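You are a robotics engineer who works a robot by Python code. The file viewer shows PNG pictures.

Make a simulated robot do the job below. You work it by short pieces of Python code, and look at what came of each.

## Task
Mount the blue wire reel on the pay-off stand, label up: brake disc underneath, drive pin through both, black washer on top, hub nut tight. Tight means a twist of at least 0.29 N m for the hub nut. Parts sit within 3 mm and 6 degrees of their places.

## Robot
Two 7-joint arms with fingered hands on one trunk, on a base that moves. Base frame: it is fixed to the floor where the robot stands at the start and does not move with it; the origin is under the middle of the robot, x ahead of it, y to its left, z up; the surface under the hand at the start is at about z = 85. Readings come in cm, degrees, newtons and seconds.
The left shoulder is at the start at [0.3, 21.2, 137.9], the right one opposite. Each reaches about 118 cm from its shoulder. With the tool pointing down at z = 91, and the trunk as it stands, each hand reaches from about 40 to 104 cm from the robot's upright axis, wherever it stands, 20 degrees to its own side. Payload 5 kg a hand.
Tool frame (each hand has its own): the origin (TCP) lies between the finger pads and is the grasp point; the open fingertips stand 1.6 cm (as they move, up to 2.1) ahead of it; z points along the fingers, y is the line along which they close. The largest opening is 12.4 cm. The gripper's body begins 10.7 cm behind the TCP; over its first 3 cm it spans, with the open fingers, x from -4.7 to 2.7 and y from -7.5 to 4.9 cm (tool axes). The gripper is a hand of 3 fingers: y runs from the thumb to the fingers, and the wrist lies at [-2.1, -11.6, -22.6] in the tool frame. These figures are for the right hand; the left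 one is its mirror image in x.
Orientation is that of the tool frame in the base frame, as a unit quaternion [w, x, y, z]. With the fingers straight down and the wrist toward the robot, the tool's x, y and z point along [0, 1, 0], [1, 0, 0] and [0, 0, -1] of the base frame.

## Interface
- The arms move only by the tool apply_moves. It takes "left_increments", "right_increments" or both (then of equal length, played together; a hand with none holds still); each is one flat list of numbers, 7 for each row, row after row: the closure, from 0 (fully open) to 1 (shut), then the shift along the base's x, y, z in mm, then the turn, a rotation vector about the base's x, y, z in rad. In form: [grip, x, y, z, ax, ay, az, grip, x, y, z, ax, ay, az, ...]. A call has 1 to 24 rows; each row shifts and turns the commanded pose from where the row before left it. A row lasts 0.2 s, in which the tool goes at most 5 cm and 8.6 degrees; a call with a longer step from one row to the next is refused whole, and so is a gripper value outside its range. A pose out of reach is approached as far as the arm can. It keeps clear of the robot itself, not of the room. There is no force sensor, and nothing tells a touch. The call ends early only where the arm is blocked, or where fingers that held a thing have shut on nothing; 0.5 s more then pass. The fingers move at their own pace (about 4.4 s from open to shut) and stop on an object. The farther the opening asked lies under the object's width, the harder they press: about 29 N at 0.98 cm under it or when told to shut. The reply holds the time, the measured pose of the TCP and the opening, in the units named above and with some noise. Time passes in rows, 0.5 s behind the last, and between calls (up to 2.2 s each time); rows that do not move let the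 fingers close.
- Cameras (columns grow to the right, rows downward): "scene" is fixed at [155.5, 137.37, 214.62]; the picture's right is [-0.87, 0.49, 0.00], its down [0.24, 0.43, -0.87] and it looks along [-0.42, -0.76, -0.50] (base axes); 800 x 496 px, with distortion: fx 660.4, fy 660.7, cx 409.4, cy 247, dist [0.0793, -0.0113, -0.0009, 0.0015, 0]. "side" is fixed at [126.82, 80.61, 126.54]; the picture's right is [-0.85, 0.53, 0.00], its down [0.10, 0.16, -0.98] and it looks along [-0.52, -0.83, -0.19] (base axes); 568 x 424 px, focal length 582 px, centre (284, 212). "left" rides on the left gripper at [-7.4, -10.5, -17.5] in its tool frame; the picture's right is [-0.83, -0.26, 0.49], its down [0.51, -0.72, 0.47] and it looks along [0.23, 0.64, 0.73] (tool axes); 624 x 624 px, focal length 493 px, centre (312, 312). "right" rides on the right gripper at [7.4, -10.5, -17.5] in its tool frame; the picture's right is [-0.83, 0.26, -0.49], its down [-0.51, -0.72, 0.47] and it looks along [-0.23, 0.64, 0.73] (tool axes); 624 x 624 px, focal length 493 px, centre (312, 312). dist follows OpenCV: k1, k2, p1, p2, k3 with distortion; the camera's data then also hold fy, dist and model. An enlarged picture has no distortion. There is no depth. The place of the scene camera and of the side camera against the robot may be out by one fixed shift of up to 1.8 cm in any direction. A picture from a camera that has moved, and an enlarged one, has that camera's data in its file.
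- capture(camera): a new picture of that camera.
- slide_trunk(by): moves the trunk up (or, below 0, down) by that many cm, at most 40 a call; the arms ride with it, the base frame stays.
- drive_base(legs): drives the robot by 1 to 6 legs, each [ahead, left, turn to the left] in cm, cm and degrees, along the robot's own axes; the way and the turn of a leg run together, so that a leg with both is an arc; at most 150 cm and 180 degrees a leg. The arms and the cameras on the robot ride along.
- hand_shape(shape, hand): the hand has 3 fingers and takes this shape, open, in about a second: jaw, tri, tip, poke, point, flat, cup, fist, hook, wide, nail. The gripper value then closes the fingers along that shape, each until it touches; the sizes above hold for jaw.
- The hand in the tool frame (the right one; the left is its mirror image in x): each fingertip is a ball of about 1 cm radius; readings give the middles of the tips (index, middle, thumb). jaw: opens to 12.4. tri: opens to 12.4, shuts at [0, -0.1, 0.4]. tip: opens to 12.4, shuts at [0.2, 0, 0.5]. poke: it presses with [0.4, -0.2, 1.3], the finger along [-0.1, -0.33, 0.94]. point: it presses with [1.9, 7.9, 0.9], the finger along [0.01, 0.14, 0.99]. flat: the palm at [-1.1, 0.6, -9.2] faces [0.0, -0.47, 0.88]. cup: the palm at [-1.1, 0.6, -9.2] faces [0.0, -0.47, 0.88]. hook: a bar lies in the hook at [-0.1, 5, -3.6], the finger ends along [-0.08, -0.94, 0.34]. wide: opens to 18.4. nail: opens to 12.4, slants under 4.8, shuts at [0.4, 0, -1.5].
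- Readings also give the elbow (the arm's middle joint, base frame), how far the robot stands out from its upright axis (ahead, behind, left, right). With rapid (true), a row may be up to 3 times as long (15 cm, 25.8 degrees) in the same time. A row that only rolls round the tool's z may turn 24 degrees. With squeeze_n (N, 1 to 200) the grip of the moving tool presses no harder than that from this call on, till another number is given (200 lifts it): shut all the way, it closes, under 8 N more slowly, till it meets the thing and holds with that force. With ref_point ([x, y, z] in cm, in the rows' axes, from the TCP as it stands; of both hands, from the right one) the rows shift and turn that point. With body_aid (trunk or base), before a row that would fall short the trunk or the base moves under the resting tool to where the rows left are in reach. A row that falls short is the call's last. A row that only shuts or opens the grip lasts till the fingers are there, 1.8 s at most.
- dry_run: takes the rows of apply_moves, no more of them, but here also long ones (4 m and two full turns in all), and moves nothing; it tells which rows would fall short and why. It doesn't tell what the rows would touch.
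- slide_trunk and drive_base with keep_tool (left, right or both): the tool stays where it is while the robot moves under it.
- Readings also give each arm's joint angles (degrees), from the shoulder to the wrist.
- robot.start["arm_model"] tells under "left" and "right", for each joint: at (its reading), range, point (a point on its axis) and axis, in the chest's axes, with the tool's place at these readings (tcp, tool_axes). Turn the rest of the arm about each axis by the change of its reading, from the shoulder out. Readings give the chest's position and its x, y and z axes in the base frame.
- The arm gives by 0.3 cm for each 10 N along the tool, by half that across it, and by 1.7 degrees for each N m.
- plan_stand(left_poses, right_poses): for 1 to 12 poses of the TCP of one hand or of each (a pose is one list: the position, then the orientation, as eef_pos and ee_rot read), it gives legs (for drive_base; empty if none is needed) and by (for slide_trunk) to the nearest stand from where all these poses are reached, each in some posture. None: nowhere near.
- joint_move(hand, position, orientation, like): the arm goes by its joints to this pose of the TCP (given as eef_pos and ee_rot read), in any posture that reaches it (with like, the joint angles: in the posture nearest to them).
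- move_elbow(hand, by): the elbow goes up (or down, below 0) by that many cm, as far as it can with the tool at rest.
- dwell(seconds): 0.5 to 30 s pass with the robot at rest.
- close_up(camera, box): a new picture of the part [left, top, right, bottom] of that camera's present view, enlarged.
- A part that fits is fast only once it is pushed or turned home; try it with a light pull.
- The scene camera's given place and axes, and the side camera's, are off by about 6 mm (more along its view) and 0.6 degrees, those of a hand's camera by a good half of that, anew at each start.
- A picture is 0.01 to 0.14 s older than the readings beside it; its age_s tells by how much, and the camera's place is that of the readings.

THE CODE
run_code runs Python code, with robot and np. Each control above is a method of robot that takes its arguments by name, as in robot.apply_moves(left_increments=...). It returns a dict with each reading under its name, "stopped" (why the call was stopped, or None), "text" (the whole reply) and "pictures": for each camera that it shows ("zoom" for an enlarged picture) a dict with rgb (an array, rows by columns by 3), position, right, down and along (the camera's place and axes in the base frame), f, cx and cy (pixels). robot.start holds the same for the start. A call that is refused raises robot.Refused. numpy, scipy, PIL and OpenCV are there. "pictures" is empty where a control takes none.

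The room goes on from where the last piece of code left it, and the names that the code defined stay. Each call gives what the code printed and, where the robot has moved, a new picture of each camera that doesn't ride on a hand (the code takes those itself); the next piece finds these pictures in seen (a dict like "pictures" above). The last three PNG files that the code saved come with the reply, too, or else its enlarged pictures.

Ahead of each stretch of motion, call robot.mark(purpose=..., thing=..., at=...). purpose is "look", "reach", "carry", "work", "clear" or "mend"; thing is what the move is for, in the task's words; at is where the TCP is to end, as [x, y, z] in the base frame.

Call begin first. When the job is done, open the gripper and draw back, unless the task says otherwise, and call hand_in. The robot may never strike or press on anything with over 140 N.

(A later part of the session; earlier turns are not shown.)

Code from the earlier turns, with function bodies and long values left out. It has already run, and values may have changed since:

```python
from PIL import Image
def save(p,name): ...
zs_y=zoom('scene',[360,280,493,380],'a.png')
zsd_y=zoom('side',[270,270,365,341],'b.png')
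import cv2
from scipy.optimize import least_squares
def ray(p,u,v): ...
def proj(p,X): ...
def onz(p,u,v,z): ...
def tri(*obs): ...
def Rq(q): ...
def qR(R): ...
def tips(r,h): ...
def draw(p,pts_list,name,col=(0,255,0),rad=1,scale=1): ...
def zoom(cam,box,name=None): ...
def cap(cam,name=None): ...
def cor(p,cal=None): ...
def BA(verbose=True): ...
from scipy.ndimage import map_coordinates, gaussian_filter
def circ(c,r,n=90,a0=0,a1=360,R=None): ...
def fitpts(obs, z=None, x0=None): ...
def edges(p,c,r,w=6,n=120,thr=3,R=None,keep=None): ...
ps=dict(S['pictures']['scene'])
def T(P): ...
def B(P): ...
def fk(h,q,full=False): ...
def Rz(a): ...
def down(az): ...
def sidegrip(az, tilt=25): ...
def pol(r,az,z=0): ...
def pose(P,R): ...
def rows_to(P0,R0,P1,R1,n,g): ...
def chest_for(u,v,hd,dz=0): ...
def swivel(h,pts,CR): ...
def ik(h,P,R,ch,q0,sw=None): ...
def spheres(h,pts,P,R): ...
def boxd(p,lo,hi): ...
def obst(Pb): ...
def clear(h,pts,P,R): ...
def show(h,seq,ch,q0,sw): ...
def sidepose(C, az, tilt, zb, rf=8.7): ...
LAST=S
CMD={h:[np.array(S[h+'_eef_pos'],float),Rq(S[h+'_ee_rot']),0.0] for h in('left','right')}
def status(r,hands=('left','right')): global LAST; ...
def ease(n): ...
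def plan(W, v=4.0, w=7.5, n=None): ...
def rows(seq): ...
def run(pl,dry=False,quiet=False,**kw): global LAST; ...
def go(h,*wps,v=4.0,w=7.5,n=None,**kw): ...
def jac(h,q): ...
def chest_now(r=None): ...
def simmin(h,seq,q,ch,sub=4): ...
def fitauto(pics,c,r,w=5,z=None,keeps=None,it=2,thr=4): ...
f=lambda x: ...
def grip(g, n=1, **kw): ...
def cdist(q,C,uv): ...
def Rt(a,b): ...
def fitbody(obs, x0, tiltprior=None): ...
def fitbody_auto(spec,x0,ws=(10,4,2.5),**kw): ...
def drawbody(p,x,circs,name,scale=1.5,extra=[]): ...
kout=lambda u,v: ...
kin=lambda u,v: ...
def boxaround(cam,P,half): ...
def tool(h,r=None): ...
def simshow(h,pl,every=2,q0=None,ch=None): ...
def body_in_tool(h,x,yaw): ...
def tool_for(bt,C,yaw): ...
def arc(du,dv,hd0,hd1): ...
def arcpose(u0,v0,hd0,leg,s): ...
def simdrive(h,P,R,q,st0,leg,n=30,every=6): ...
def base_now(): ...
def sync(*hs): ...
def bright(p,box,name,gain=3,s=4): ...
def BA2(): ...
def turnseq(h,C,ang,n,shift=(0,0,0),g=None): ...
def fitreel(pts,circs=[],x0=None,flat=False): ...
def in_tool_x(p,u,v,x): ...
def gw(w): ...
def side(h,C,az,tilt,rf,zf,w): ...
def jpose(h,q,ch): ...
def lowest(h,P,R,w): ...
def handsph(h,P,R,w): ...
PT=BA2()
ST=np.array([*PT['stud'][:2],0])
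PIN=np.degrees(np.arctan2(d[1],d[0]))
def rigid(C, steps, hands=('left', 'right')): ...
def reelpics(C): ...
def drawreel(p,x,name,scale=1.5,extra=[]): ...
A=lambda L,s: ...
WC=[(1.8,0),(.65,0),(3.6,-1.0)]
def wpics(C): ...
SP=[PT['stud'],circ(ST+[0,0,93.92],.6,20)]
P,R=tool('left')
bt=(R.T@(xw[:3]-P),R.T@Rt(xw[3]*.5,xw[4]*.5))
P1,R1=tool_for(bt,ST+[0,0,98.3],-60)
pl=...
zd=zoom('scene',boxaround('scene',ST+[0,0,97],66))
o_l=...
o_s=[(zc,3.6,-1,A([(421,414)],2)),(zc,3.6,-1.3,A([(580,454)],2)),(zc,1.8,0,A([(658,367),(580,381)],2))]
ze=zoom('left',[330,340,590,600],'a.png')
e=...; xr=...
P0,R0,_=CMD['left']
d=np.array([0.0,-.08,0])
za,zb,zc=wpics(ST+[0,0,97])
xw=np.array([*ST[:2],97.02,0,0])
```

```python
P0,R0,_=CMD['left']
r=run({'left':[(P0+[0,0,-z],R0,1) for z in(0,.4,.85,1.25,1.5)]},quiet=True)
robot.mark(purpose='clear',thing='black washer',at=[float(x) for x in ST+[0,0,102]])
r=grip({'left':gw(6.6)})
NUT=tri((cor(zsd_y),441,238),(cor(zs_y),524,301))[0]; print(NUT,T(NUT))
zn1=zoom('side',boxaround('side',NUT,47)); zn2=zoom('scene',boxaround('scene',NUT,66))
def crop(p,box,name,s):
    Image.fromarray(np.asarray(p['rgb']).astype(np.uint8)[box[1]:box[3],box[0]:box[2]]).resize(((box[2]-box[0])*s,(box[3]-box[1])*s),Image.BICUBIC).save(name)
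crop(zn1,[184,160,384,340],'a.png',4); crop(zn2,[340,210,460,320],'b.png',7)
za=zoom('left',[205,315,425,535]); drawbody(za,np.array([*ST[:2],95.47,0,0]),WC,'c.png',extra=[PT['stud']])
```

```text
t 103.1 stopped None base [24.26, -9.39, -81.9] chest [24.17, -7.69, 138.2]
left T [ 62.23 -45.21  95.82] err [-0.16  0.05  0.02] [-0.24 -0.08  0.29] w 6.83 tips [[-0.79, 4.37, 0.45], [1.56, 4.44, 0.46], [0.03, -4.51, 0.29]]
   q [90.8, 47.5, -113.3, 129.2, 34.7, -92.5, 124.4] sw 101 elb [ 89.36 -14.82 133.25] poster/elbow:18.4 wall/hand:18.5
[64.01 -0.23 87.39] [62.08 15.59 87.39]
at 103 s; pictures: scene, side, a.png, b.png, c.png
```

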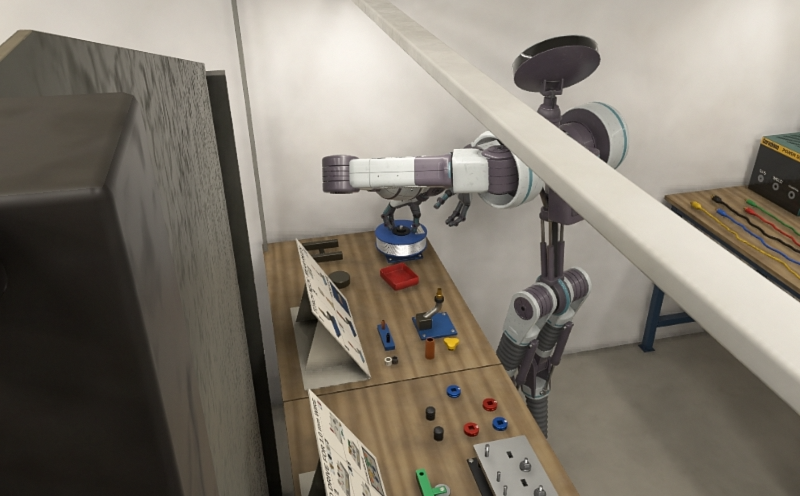

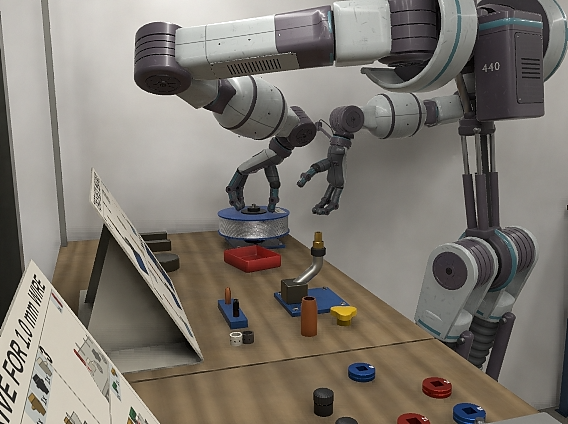

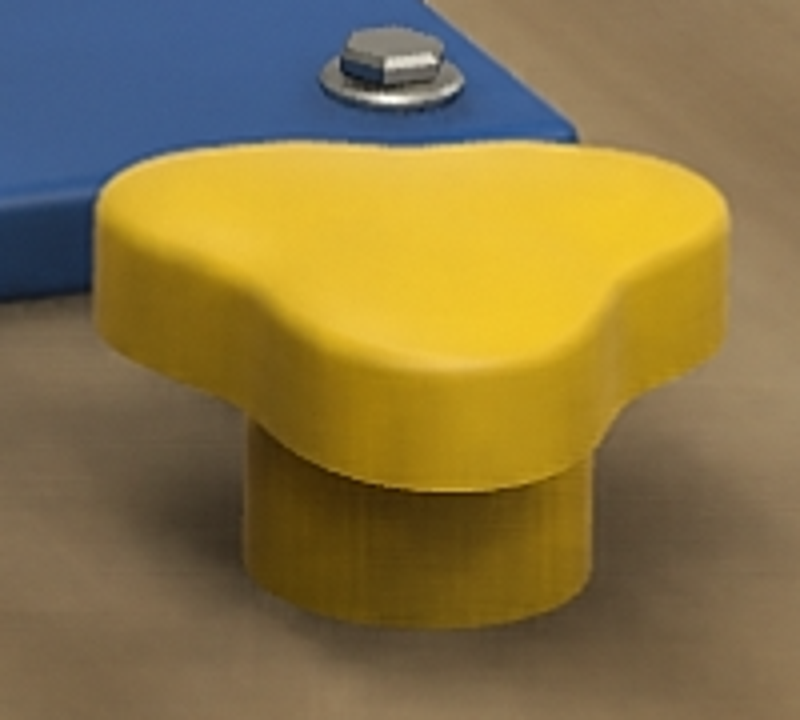

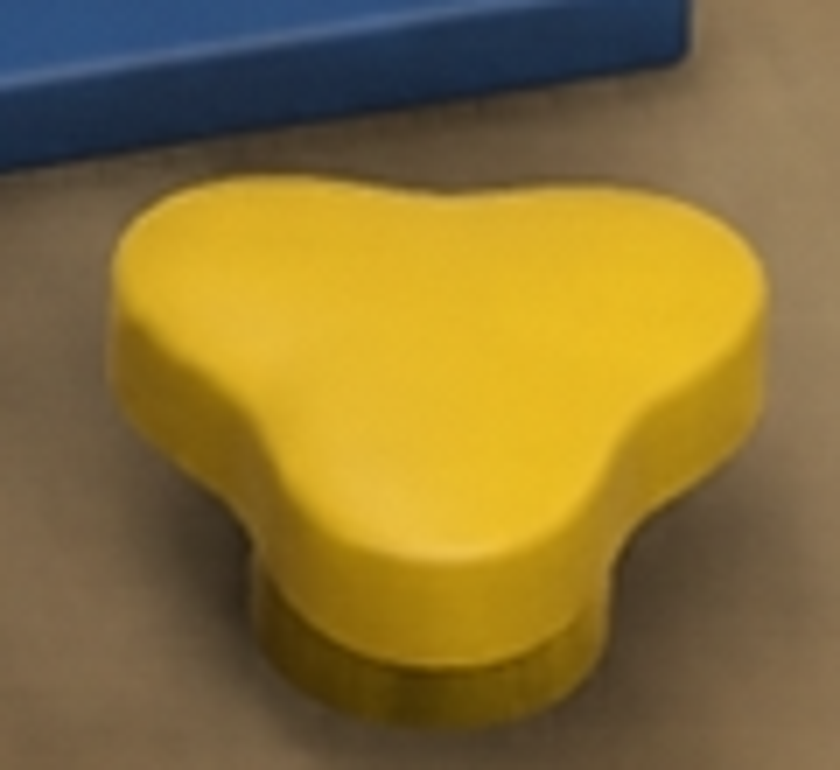

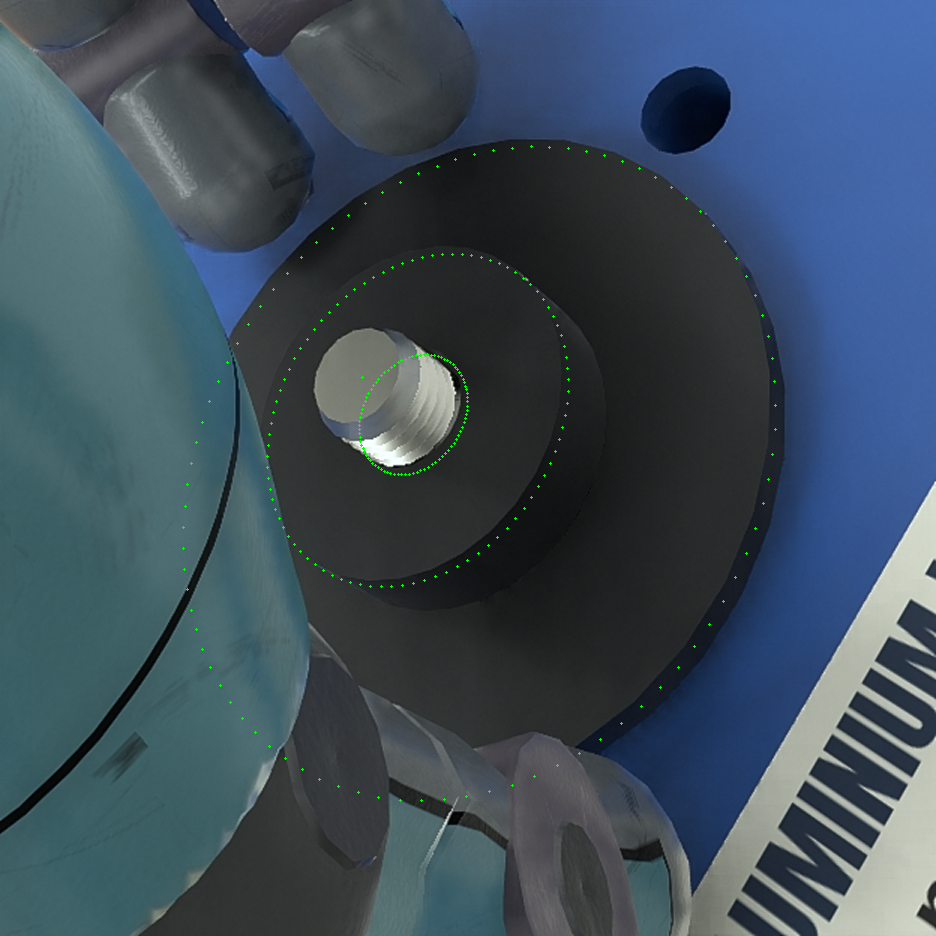

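```python
def lobes(c,yaw,a,b,R=np.eye(3),n=360,b2=0):
    t=np.linspace(0,2*np.pi,n,endpoint=False); r=a+b*np.cos(3*t)+b2*np.cos(6*t)
    return np.array(c)+np.stack([r*np.cos(t),r*np.sin(t),0*t],1)@(R@Rz(yaw)).T
s1=lambda L: np.array(L)/4+[184,160]; s2=lambda L: np.array(L)/7+[340,210]
top=[(zn2,s2([(113,270),(160,200),(265,175),(450,197),(590,187),(720,215),(767,290),(720,362),(640,420),(560,515),(440,560),(320,525),(245,410),(170,345)])),(zn1,s1([(97,205),(180,152),(300,143),(400,147),(520,143),(670,163),(730,215),(620,285),(460,370),(255,285)]))]
bot=[(zn2,s2([(440,668),(330,640),(560,625),(170,465),(700,480)])),(zn1,s1([(460,492),(330,468),(150,372),(690,372),(570,470)]))]
foot=[(zn2,s2([(430,728),(258,630),(606,635),(330,708)])),(zn1,s1([(245,562),(592,565),(420,630),(310,613)]))]
def res(x):
    o=[]
    for p,uv in top: o+=list(cdist(0,proj(cor(p),lobes([x[0],x[1],x[2]],x[3],x[4],x[5],b2=x[9])),uv)/p['f']*np.linalg.norm(p['position']-NUT))
    for p,uv in bot: o+=list(cdist(0,proj(cor(p),lobes([x[0],x[1],x[6]],x[3],x[4],x[5],b2=x[9])),uv)/p['f']*np.linalg.norm(p['position']-NUT))
    for p,uv in foot: o+=list(cdist(0,proj(cor(p),circ([x[0],x[1],x[7]],x[8],360)),uv)/p['f']*np.linalg.norm(p['position']-NUT))
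    return np.array(o+[(x[7]-85.21)*1])
s=least_squares(res,[64,-.2,87.4,60,2.1,.4,86.4,85.2,1.25,0],diff_step=1e-5); print(s.x,np.abs(s.fun).mean()); NS=s.x
NUT=np.array([NS[0],NS[1],0]); print(T(NUT),'lobe table az',NS[3]+14.3)
```

```text
[64.51  0.52 87.68 57.09  2.14  0.45 86.67 85.12  1.31  0.  ] 0.023608507604783505
[62.38 16.44  0.  ] lobe table az 71.38774205724295
at 103 s; pictures: none, as the robot has not moved
```

```python
st0=base_now(); keepCMD={h:list(CMD[h]) for h in CMD}
AZN=NS[3]+14.3-120-3.6
for st in [(15,-4,-38),(18,-6,-32)]:
    print(st); ch0=chest_for(*st0); ch=chest_for(*st); leg=arc(st[0]-st0[0],st[1]-st0[1],st0[2],st[2])
    P0,R0,_=keepCMD['left']; CMD['left']=list(keepCMD['left'])
    q=simmin('left',[(P0,R0,0),(P0+[0,0,9],R0,0)],LAST['left_joint angles'],chest_now())[-1]
    P,R=jpose('left',q,ch); CMD['left']=[P,R,.5]; print('left after',T(P))
    pl=plan({'left':[(B([66,0,106]),down(-30),.5),(NUT+[0,0,102],down(AZN),.5),(NUT+[0,0,87.3],down(AZN),.5),(NUT+[0,0,102],down(AZN),.5),(B([63,-15,104]),down(-30),.5),(ST+[0,0,99],down(0),.5),(ST+[0,0,98],down(-120),.5),(ST+[0,0,98],down(-240),.5)]},v=5,w=10)
    simshow('left',pl,4,q,ch)
    q=show('right',[('now',*CMD['right'][:2])],chest_now(),LAST['right_joint angles'],40)[0]
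    simdrive('right',*CMD['right'][:2],q,st0,leg,every=10)
CMD['left']=list(keepCMD['left'])
```

```text
(15, -4, -38)
left after [ 67.63 -22.33 104.68]
3 [ 67.  -7. 106.] [ 103.   79. -115.  148.   36.  -78.   93.] sw 98 [ 66.  42. 138.] torch/hand:15.2 tray/hand:27.9
7 [ 63.  14. 104.] [  91.  125. -110.  148.   55.  -40.   26.] sw 103 [ 34.  60. 139.] torch/hand:12.6 nozzle/hand:20.7
11 [62. 16. 87.] [ 102.  119. -141.  134.   36.  -25.   24.] sw 113 [ 38.  59. 133.] torch/hand:0.4 nozzle/hand:5.3
15 [ 62.  15. 103.] [  87.  125. -110.  147.   55.  -35.   22.] sw 107 [ 34.  60. 141.] torch/hand:11.6 nozzle/hand:19.7
19 [ 63.  -7. 104.] [ 105.   81. -123.  150.   31.  -70.   85.] sw 101 [ 66.  43. 138.] torch/hand:13.3 tray/hand:25.8
23 [ 63. -31. 102.] [  99.   39. -112.  128.   45.  -89.  117.] sw 102 [ 76.  10. 138.] tray/hand:21.7 torch/fore:24.1
27 [ 63. -45.  99.] [  94.   19. -107.  105.   52.  -94.  125.] sw 100 [ 73.  -6. 135.] wall/cam:12.0 tray/hand:21.5
31 [ 63. -45.  98.] [  97.   28. -113.  111.   42.  -67.   95.] sw 104 [ 75.   1. 137.] wall/hand:17.8 table/hand:21.2
35 [ 63. -45.  98.] [ 104.   31. -121.  107.   54.  -34.   55.] sw 112 [ 75.   4. 141.] wall/hand:17.0 table/hand:20.9
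39 [ 63. -45.  98.] [ 101.   31. -118.   96.  114.  -31.  -35.] sw 111 [ 75.   3. 140.] wall/hand:16.9 table/hand:20.8
43 [ 63. -45.  98.] [  92.   26. -105.   81.  127.  -62.  -81.] sw 101 [ 74.  -1. 134.] wall/hand:17.5 table/hand:20.8
47 [ 63. -45.  98.] [  92.   16. -104.   70.  126.  -87. -113.] sw 100 [ 71.  -9. 133.] wall/wrist:10.1 table/hand:20.8
51 [ 63. -45.  98.] [  93.    9. -108.   67.  117. -101. -142.] sw 104 [ 68. -14. 134.] wall/wrist:5.2 tray/hand:20.4
52 [ 63. -45.  98.] [  93.    8. -108.   67.  116. -102. -145.] sw 104 [ 68. -14. 134.] wall/wrist:5.0 tray/hand:20.4
r now    err 0.0 q [  31   29  -36  120   53 -103  150] sw 40 elb [ -5 -38 100] wall/cam:3.5 table/hand:19.4
  drive [ 22.  -3. -58.] [  27.   33.  -30.  122.   52. -102.  155.] sw 42 [ -7. -42. 101.] wall/cam:3.5 table/hand:19.4
  drive [ 19.  -3. -48.] [  23.   37.  -24.  125.   52. -100.  161.] sw 44 [ -8. -46. 101.] wall/cam:3.5 table/hand:19.4
  drive [ 15.  -4. -38.] [ 16.  41. -17. 127.  52. -98. 166.] sw 46 [ -9. -51. 102.] wall/cam:3.5 table/hand:19.4
(18, -6, -32)
left after [ 72.25 -18.72 104.68]
3 [ 67.  -4. 106.] [ 103.   80. -116.  150.   35.  -76.   89.] sw 99 [ 64.  45. 138.] torch/hand:14.8 table/hand:28.8
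7 [ 62.  16. 103.] [  89.  124. -110.  147.   61.  -35.   13.] sw 105 [ 32.  60. 140.] torch/hand:11.9 nozzle/hand:19.6
11 [62. 16. 89.] [  99.  116. -137.  136.   38.  -25.   22.] sw 114 [ 37.  59. 135.] torch/hand:0.5 nozzle/hand:6.8
15 [ 62.  13. 103.] [  92.  119. -113.  150.   51.  -41.   28.] sw 103 [ 35.  59. 138.] torch/hand:11.7 nozzle/hand:20.4
19 [ 63. -11. 104.] [ 103.   66. -121.  150.   32.  -76.   95.] sw 102 [ 71.  36. 139.] torch/hand:15.0 tray/hand:24.5
23 [ 63. -35. 101.] [  96.   27. -109.  124.   46.  -93.  120.] sw 100 [ 77.   4. 136.] tray/hand:21.0 table/hand:24.2
27 [ 63. -45.  99.] [  93.   16. -107.  108.   48.  -92.  120.] sw 99 [ 74.  -5. 134.] wall/cam:13.7 tray/hand:21.5
31 [ 63. -45.  98.] [  97.   24. -112.  113.   41.  -63.   89.] sw 104 [ 76.   2. 137.] wall/hand:17.6 table/hand:21.1
35 [ 63. -45.  98.] [ 106.   25. -123.  108.   60.  -28.   45.] sw 116 [ 76.   3. 143.] wall/hand:17.0 table/hand:20.9
39 [ 63. -45.  98.] [  98.   25. -113.   95.  117.  -37.  -46.] sw 107 [ 77.   3. 138.] wall/hand:17.0 table/hand:20.8
43 [ 63. -45.  98.] [  92.   18. -104.   81.  127.  -68.  -88.] sw 100 [ 75.  -3. 133.] wall/wrist:16.0 table/hand:20.8
47 [ 63. -45.  98.] [  92.    8. -105.   71.  124.  -91. -119.] sw 100 [ 72. -10. 133.] wall/wrist:8.5 tray/hand:20.8
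51 [ 63. -45.  98.] [  93.    3. -108.   70.  116. -101. -143.] sw 103 [ 70. -14. 134.] wall/wrist:5.0 tray/hand:20.4
r now    err 0.0 q [  31   29  -36  120   53 -103  150] sw 40 elb [ -5 -38 100] wall/cam:3.5 table/hand:19.4
  drive [ 23.  -4. -56.] [  25.   35.  -28.  125.   53. -101.  157.] sw 43 [ -7. -43. 101.] wall/cam:3.5 table/hand:19.4
  drive [ 20.  -4. -44.] [ 16.  41. -19. 130.  53. -98. 163.] sw 47 [ -9. -48. 102.] wall/cam:3.5 table/hand:19.4
  drive [ 18.  -6. -32.] [  3.  46.  -8. 134.  53. -94. 170.] sw 53 [-10. -54. 104.] wall/cam:3.5 table/hand:19.4
at 103 s; pictures: none, as the robot has not moved
```

```python
st=(8,-5,-38); ch=chest_for(*st); leg=arc(st[0]-st0[0],st[1]-st0[1],st0[2],st[2]); print(leg)
q=show('right',[('now',*CMD['right'][:2])],chest_now(),LAST['right_joint angles'],37)[0]
simdrive('right',*CMD['right'][:2],q,st0,leg,every=10)
print('bench behind',T(onz(cor(ps),663,195,85)),T(onz(cor(ps),800,280,85)))
P0,R0,g=CMD['left']
r=go('left',(P0+[0,0,2.5],R0,g),(P0+[0,0,9],down(-38),g),v=3)
robot.mark(purpose='reach',thing='hub nut',at=[float(NUT[0]),float(NUT[1]),87.3])
r=robot.move_elbow(hand='right',by=-23); status(r,['right'])
simdrive('right',*CMD['right'][:2],r['right_joint angles'],st0,leg,every=10)
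```

```text
[np.float64(-9.374538414168113), np.float64(-15.5168213608372), 29.60000000000001]
r now    err 0.0 q [  30   27  -33  120   51 -105  148] sw 37 elb [ -4 -37  99] wall/cam:3.5 table/hand:19.4
  drive [ 20.  -3. -58.] [  28.   28.  -29.  120.   49. -104.  154.] sw 37 [ -6. -41.  99.] wall/cam:3.5 table/hand:19.4
  drive [ 14.  -3. -48.] [  26.   30.  -25.  120.   48. -103.  159.] sw 37 [ -7. -45.  99.] wall/cam:3.5 table/hand:19.4
  drive [  8.  -5. -38.] [  23.   31.  -21.  121.   46. -103.  165.] sw 37 [ -7. -50.  99.] wall/cam:3.5 table/hand:19.4
bench behind [-64.24 -65.61  85.  ] [-68.98   9.52  85.  ]
t 104.3 stopped None base [24.26, -9.4, -81.9] chest [24.17, -7.69, 138.23]
left T [ 62.19 -45.17 104.93] err [-0.18  0.1   0.13] [ 0.04 -0.11  0.22] w 6.82 tips [[-0.79, 4.37, 0.45], [1.62, 4.42, 0.52], [0.03, -4.51, 0.29]]
   q [99.1, 50.5, -109.0, 133.1, 45.9, -93.0, 117.0] sw 100 elb [ 90.21 -12.96 138.32] cab/elbow:17.7 wall/hand:18.1
t 106.8 stopped None base [24.25, -9.39, -81.9] chest [24.15, -7.68, 138.21]
right T [ 44.14 -51.1   96.76] err [ 0.   -0.02  0.33] [-0.15 -0.2   0.46] w 8.31 tips [[0.76, 5.15, 0.45], [-1.59, 5.15, 0.54], [-0.05, -5.31, 0.26]]
   q [30.0, 26.9, -33.4, 120.3, 51.6, -105.0, 148.4] sw 37 elb [ -4.37 -36.81  99.25] wall/cam:3.5 table/hand:19.6
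  drive [ 20.  -3. -58.] [  28.   28.  -29.  120.   50. -104.  154.] sw 37 [ -6. -41.  99.] wall/cam:3.5 table/hand:19.4
  drive [ 14.  -3. -48.] [  26.   30.  -25.  120.   48. -103.  160.] sw 38 [ -7. -46.  99.] wall/cam:3.5 table/hand:19.4
  drive [  8.  -5. -38.] [  23.   31.  -21.  121.   46. -103.  165.] sw 38 [ -7. -50.  99.] wall/cam:3.5 table/hand:19.4
at 107 s; pictures: scene, side
```

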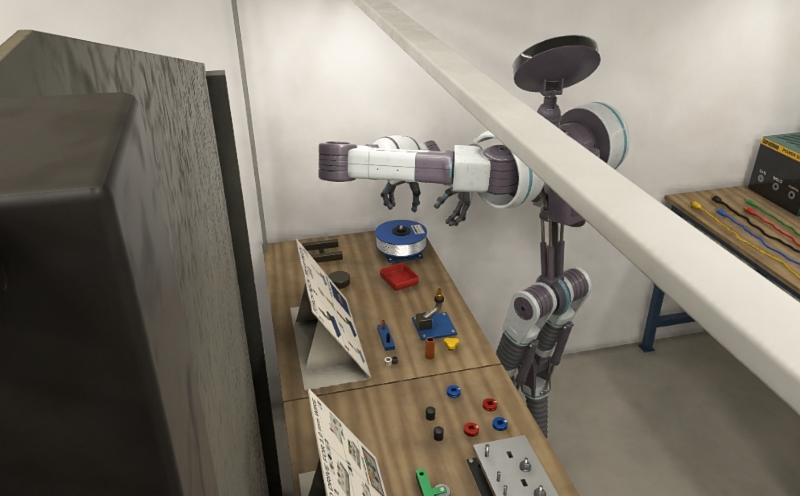

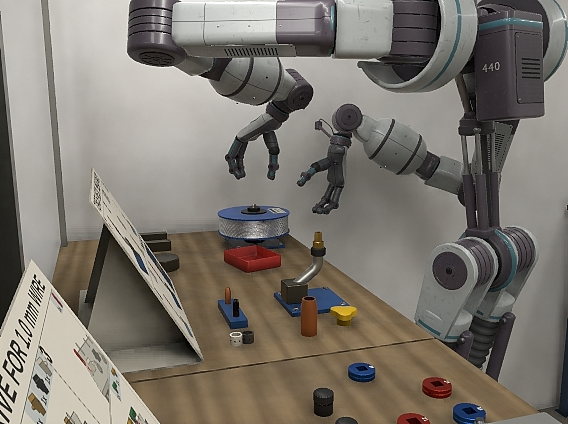

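```python
r=robot.drive_base(legs=[[float(x) for x in leg]],keep_tool='right'); status(r); sync('left','right'); print(base_now())
RN=down(AZN); n_t=np.array([.17,-.23,0])
pl=plan({'left':[(B([63,2,105]),down(-32),gw(6.6)),(NUT+[0,0,102]-RN@n_t+B([0,-1,0]),down(AZN+2),gw(6.2)),(NUT+[0,0,92]-RN@n_t,RN,gw(6.2))]})
simshow('left',pl,2); run(pl,dry=True)
print([np.round(np.linalg.norm(T(lowest('left',P,R,6.5))-[62.7,4.6,99.4],axis=1).min(),1) for P,R,_ in pl['left']])
```

```text
t 111.3 stopped None base [6.71, -6.75, -52.7] chest [5.43, -5.14, 138.24]
left T [ 60.4  -23.62 104.96] err [ 3.4  21.42  0.16] [ 0.04 -0.11 29.71] w 6.82 tips [[-0.79, 4.37, 0.45], [1.62, 4.42, 0.52], [0.03, -4.51, 0.29]]
   q [99.1, 50.5, -109.0, 133.1, 45.9, -93.0, 117.0] sw 100 elb [ 68.68  18.13 138.28] torch/hand:23.3 tray/hand:24.5
right T [ 44.18 -51.04  96.68] err [0.05 0.03 0.25] [-0.36 -0.27  0.34] w 8.31 tips [[0.76, 5.15, 0.45], [-1.59, 5.15, 0.54], [-0.05, -5.31, 0.26]]
   q [23.8, 31.2, -21.5, 120.9, 46.2, -102.5, 164.7] sw 38 elb [ -7.75 -49.86  99.3 ] wall/cam:3.6 table/hand:19.5
(np.float64(8.169338893618608), np.float64(-4.883492811626764), -38.400000000000006)
1 [ 61. -19. 105.] [ 100.   58. -111.  137.   43.  -89.  111.] sw 100 [ 68.  24. 139.] torch/hand:20.4 tray/hand:24.5
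3 [ 62. -12. 105.] [ 102.   72. -114.  142.   38.  -80.   98.] sw 100 [ 63.  35. 138.] torch/hand:16.0 tray/hand:25.4
5 [ 63.  -5. 105.] [ 103.   88. -116.  145.   37.  -70.   82.] sw 98 [ 55.  46. 137.] torch/hand:13.9 table/hand:27.8
7 [ 63.   3. 105.] [ 103.  103. -115.  145.   42.  -59.   60.] sw 96 [ 45.  53. 136.] torch/hand:13.8 nozzle/hand:25.9
9 [ 63.  12. 104.] [  96.  118. -110.  141.   56.  -44.   30.] sw 99 [ 34.  58. 137.] torch/hand:12.5 nozzle/hand:21.4
11 [ 62.  16. 101.] [  91.  120. -110.  137.   66.  -34.   11.] sw 105 [ 31.  59. 139.] torch/hand:9.8 nozzle/hand:17.8
13 [62. 16. 94.] [  92.  117. -122.  132.   57.  -27.   13.] sw 110 [ 34.  58. 137.] torch/hand:3.4 nozzle/hand:11.0
14 [62. 16. 92.] [  94.  116. -125.  130.   55.  -25.   15.] sw 111 [ 35.  58. 137.] torch/hand:2.0 nozzle/hand:9.5
15 rows: left hand would fall short: row 6, 7, 8, 9 (row 6: joint 4 at its end (1 is at the shoulder); short by 3.4 cm and 3.0 degrees; another posture of the arm reaches the last pose; with body_aid the robot looks for a place from which the rows are in reach)
left fingertips at the last pose, as now bent (base frame): [[65.5, -4.2, 91.7], [67.7, -3.2, 91.7], [62.7, 4.3, 91.9]]
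[np.float64(27.8), np.float64(26.6), np.float64(24.1), np.float64(20.6), np.float64(16.7), np.float64(13.1), np.float64(9.8), np.float64(7.2), np.float64(6.2), np.float64(5.6), np.float64(5.7), np.float64(7.1), np.float64(7.2), np.float64(7.1), np.float64(7.0), np.float64(7.3)]
at 111 s; pictures: scene, side
```

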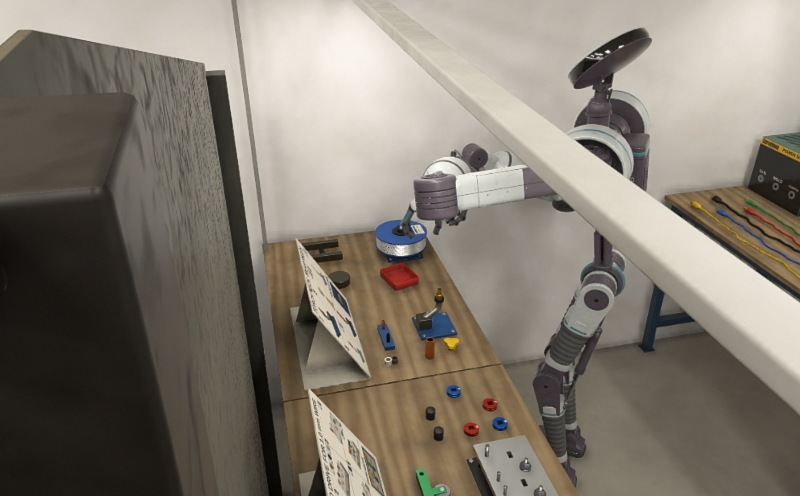

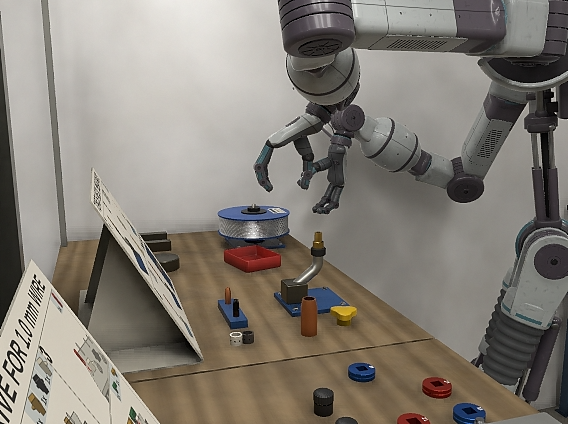

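```python
PN=NUT-RN@n_t
pl=plan({'left':[(B([69,-8,104]),down(-35),gw(6.2)),(B([69,9,102]),down(-50),gw(6.2)),(PN+B([1,-.3,97]),RN,gw(6.2)),(PN+[0,0,92],RN,gw(6.2))]})
simshow('left',pl,2)
dd=[np.round(np.linalg.norm(T(lowest('left',P,R,6.5))-[62.7,4.6,99.4],axis=1).min(),1) for P,R,_ in pl['left']]; print(min(dd))
t=robot.dry_run(left_increments=rows(pl['left']))['text']; print(t)
if t.startswith('every') and min(dd)>4.5:
    r=run(pl); pn1=cap('left','a.png'); zn3=zoom('left',boxaround('left',NUT+[0,0,87],90))
    draw(cor(zn3),[lobes(NS[:3],NS[3],NS[4],NS[5],n=90),circ([NS[0],NS[1],85.15],1.3,30)],'b.png',scale=1.5)
```

```text
1 [ 63. -20. 105.] [ 101.   59. -111.  134.   43.  -85.  107.] sw 100 [ 67.  25. 139.] torch/hand:20.7 tray/hand:24.3
3 [ 67. -13. 104.] [ 103.   73. -114.  135.   40.  -70.   87.] sw 100 [ 63.  36. 138.] torch/hand:16.4 tray/hand:24.4
5 [ 69.  -7. 104.] [ 104.   86. -116.  134.   43.  -57.   66.] sw 99 [ 56.  45. 137.] torch/hand:13.2 tray/hand:25.9
7 [ 70.   1. 103.] [ 104.   98. -115.  133.   51.  -48.   44.] sw 98 [ 48.  51. 136.] torch/hand:12.0 nozzle/hand:25.1
9 [ 69.   9. 102.] [ 101.  109. -113.  131.   64.  -41.   20.] sw 98 [ 41.  55. 136.] torch/hand:10.9 nozzle/hand:20.4
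11 [65. 15. 99.] [  97.  118. -116.  133.   67.  -35.    8.] sw 103 [ 34.  58. 136.] torch/hand:7.8 nozzle/hand:15.7
13 [63. 16. 93.] [  97.  118. -124.  131.   59.  -29.   10.] sw 108 [ 33.  58. 136.] torch/hand:3.2 nozzle/hand:10.8
14 [62. 16. 92.] [  98.  117. -127.  130.   57.  -27.   11.] sw 109 [ 34.  58. 135.] torch/hand:2.0 nozzle/hand:9.5
5.3
every row is in reach
left fingertips at the last pose, as now bent (base frame): [[65.5, -4.2, 91.7], [67.7, -3.2, 91.7], [62.7, 4.3, 91.9]]
t 114.8 stopped None base [6.72, -6.74, -52.7] chest [5.65, -5.12, 138.13]
left T [62.51 16.03 92.12] err [ 0.08 -0.15  0.12] [-0.34 -0.07  0.05] w 6.39 tips [[-0.78, 4.17, 0.43], [1.58, 4.19, 0.54], [0.0, -4.35, 0.31]]
   q [97.9, 117.3, -127.2, 130.6, 56.3, -27.1, 12.0] sw 109 elb [ 33.77  58.19 135.23] torch/hand:2.0 nozzle/hand:9.6
at 115 s; pictures: scene, side, a.png, b.png
```

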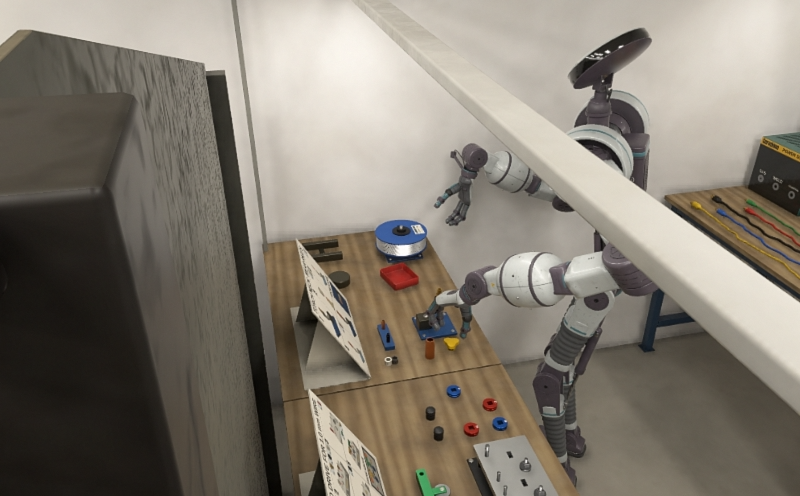

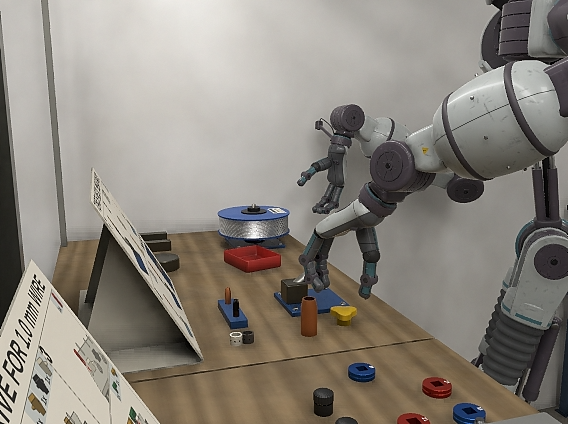

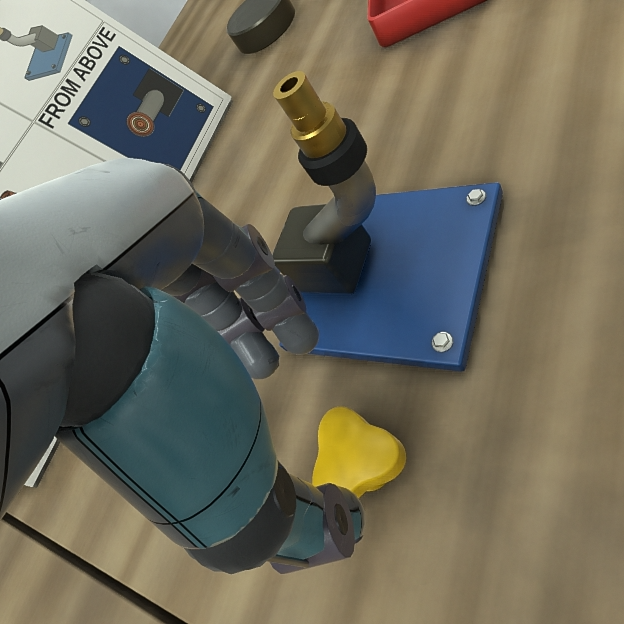

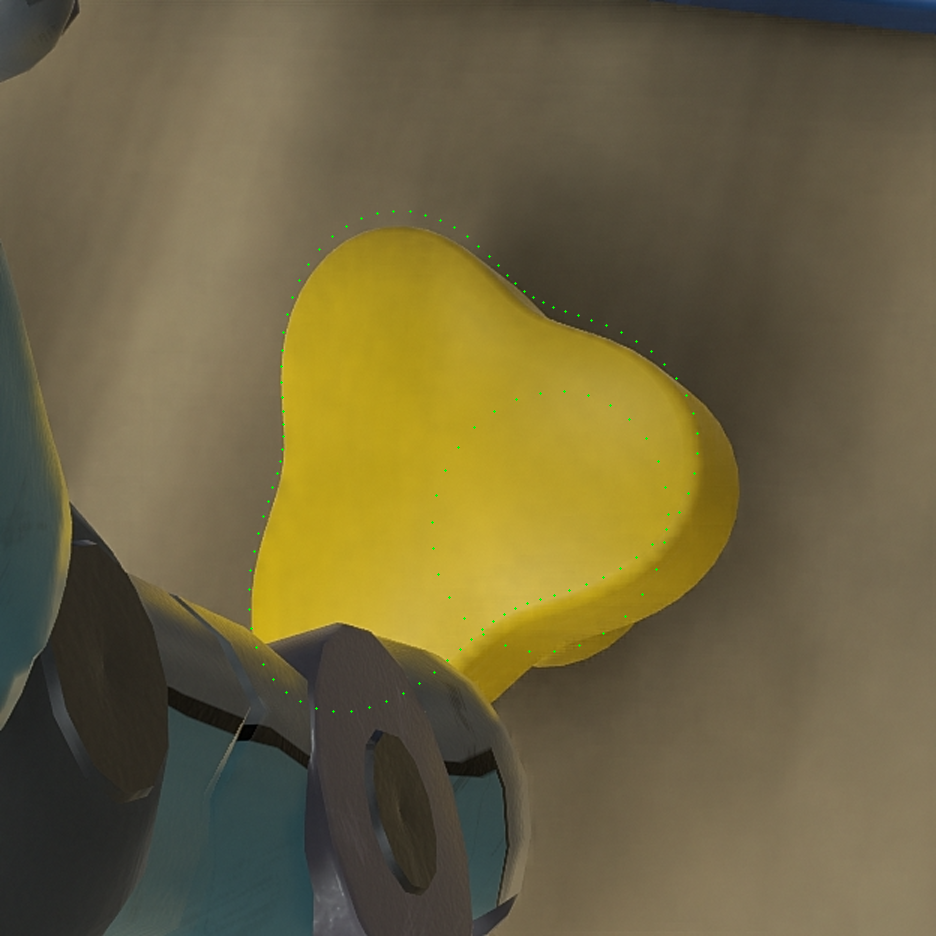

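```python
top.append((zn3,A([(400,227),(330,252),(285,340),(283,465),(252,610),(470,252),(600,334)],1.5))); bot.append((zn3,A([(739,485),(700,575),(600,636),(510,686)],1.5))); foot.append((zn3,A([(560,665),(610,645)],1.5)))
s=least_squares(res,NS,diff_step=1e-5); print(s.x,np.abs(s.fun).mean()); NS=s.x; NUT=np.array([NS[0],NS[1],0]); AZN=NS[3]+14.3-120-3.6
RN=sidegrip(AZN,91); PN=NUT-RN@n_t*[1,1,0]+[-.04,.08,NS[2]-.5]
r=go('left',(PN,RN,gw(5.6)),v=1.5,quiet=True); print(tips(r,'left')-NUT)
r=grip({'left':1.0},squeeze_n=14); print(tips(r,'left')-NUT)
def drawnut(p,x,name,scale=1.5,extra=[]):
    R=Rt(x[3],x[4]); draw(cor(p),[lobes(x[:3],x[5],NS[4],NS[5],R,90),circ(x[:3]-R[:,2]*(NS[2]-NS[7]),NS[8],30,R=R)]+extra,name,scale=scale)
xn=np.array([*NS[:3],0,0,NS[3]]); za=zoom('left',[225,335,405,515]); zc=zoom('side',boxaround('side',xn[:3],47))
drawnut(za,xn,'a.png'); drawnut(zc,xn,'c.png',2)
```

```text
[64.49  0.63 87.7  57.64  2.12  0.43 86.66 85.1   1.31  0.01] 0.06708193488494536
[[ 0.8  -4.17 87.02]
 [ 3.   -3.24 87.1 ]
 [-1.75  3.34 87.07]]
t 118.2 stopped None base [6.72, -6.75, -52.7] chest [5.65, -5.11, 138.15]
left T [62.31 16.2  87.5 ] err [-0.01 -0.12  0.3 ] [-0.16 -0.05  0.08] w 3.83 tips [[-0.97, 2.81, 0.46], [1.55, 2.79, 0.49], [0.06, -3.15, 0.25]]
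   q [103.8, 116.0, -137.7, 127.0, 47.9, -23.3, 16.7] sw 111 elb [ 34.44  57.54 132.71] torch/hand:0.3 nozzle/hand:5.7
[[ 0.16 -3.29 87.1 ]
 [ 2.45 -2.24 87.07]
 [-1.34  2.58 87.19]]
at 118 s; pictures: scene, side, a.png, c.png
```

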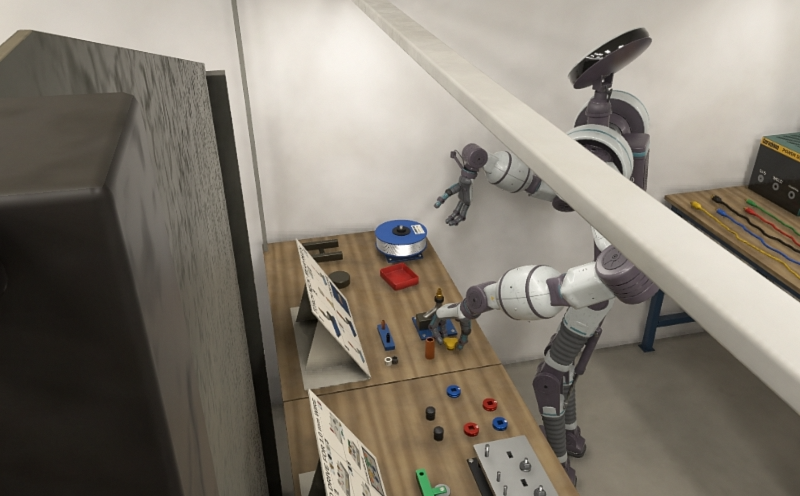

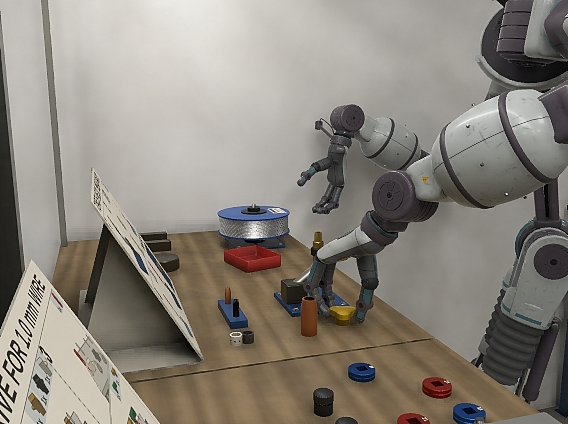

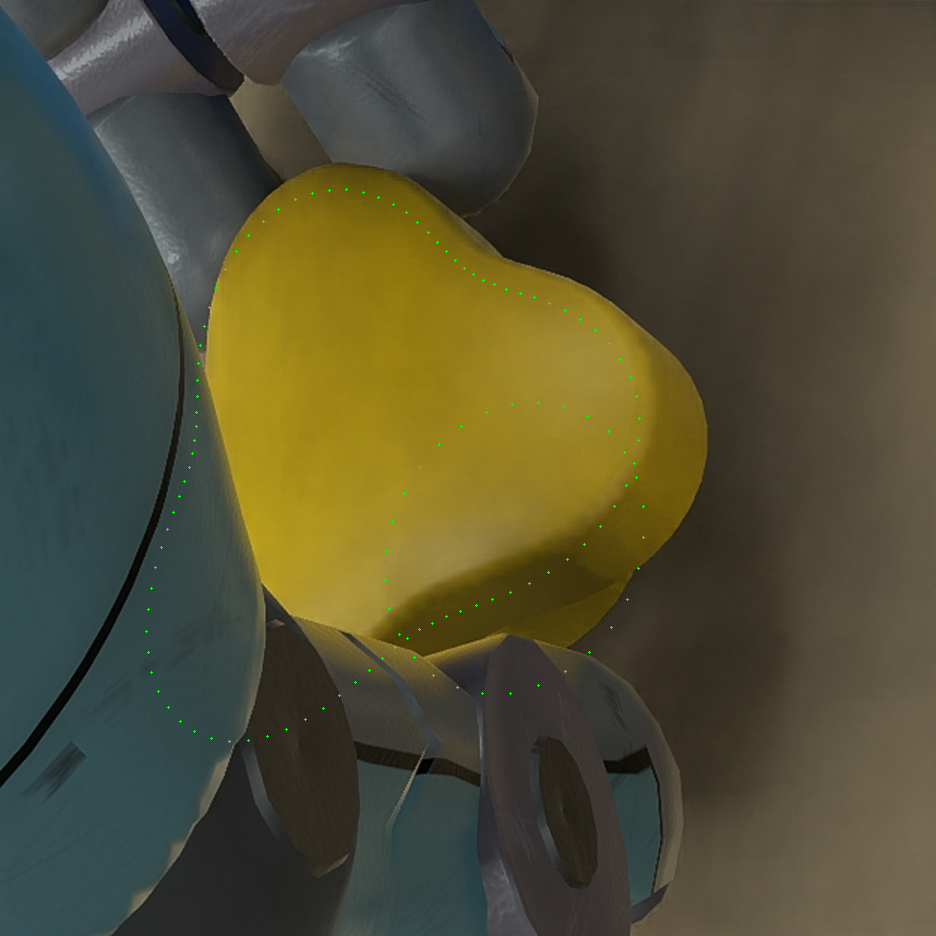

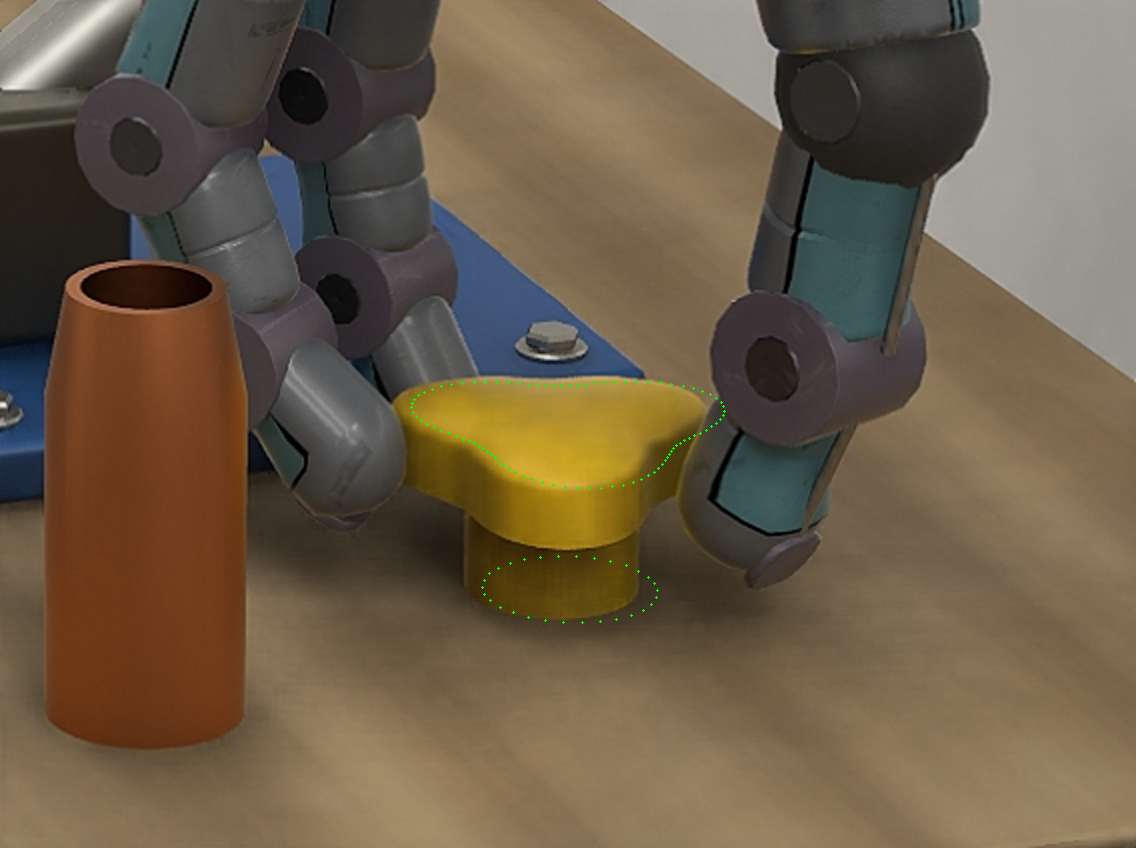

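```python
robot.mark(purpose='carry',thing='hub nut',at=[float(ST[0]),float(ST[1]),98.7])
za0=za; Gn=tool('left')
P0,R0,_=CMD['left']
r=run({'left':[(P0+[0,0,z],R0,1) for z in(0,.5,1.4,2.5,3.2)]})
za=zoom('left',[225,335,405,515],'a.png'); zc=zoom('side',boxaround('side',xn[:3]+[0,0,3],47)); zd=zoom('scene',boxaround('scene',xn[:3]+[0,0,3],66))
def yellow(p):
    a=np.asarray(p['rgb']).astype(float); a=gaussian_filter(a,(1,1,0)); return (a[...,0]+a[...,1]-2*a[...,2])/(a.sum(2)+30)
def ycontour(p,near,rad):
    y=yellow(p); m=(y>.62).astype(np.uint8); u,v=proj(cor(p),near)[0]
    n,lab=cv2.connectedComponents(m); m=(lab==lab[int(v),int(u)]).astype(np.uint8) if lab[int(v),int(u)] else m
    c=max(cv2.findContours(m,cv2.RETR_EXTERNAL,cv2.CHAIN_APPROX_NONE)[0],key=len)[:,0]
    return c+.5,m
m0=yellow(za0)>.62; m1=yellow(za)>.62
for m in(m0,m1): ys,xs=np.nonzero(m); print(m.sum(),xs.mean(),ys.mean(),xs.max(),ys.min())
drawnut(zc,xn+[.2,-.25,3.2,0,0,0],'c.png',2)
```

```text
t 119.3 stopped None base [6.72, -6.75, -52.7] chest [5.64, -5.12, 138.16]
left T [62.35 16.29 90.71] err [ 0.05 -0.04  0.31] [-0.14 -0.17  0.09] w 3.82 tips [[-0.97, 2.81, 0.46], [1.58, 2.64, 0.35], [0.02, -3.24, 0.45]]
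   q [98.7, 117.2, -130.2, 129.7, 52.5, -24.8, 14.4] sw 110 elb [ 33.5   58.29 135.03] torch/hand:1.3 nozzle/hand:8.3
53233 273.04192887870306 263.8258974696147 468 113
50792 270.25348480075604 262.48667112931173 470 114
at 119 s; pictures: scene, side, a.png, c.png
```

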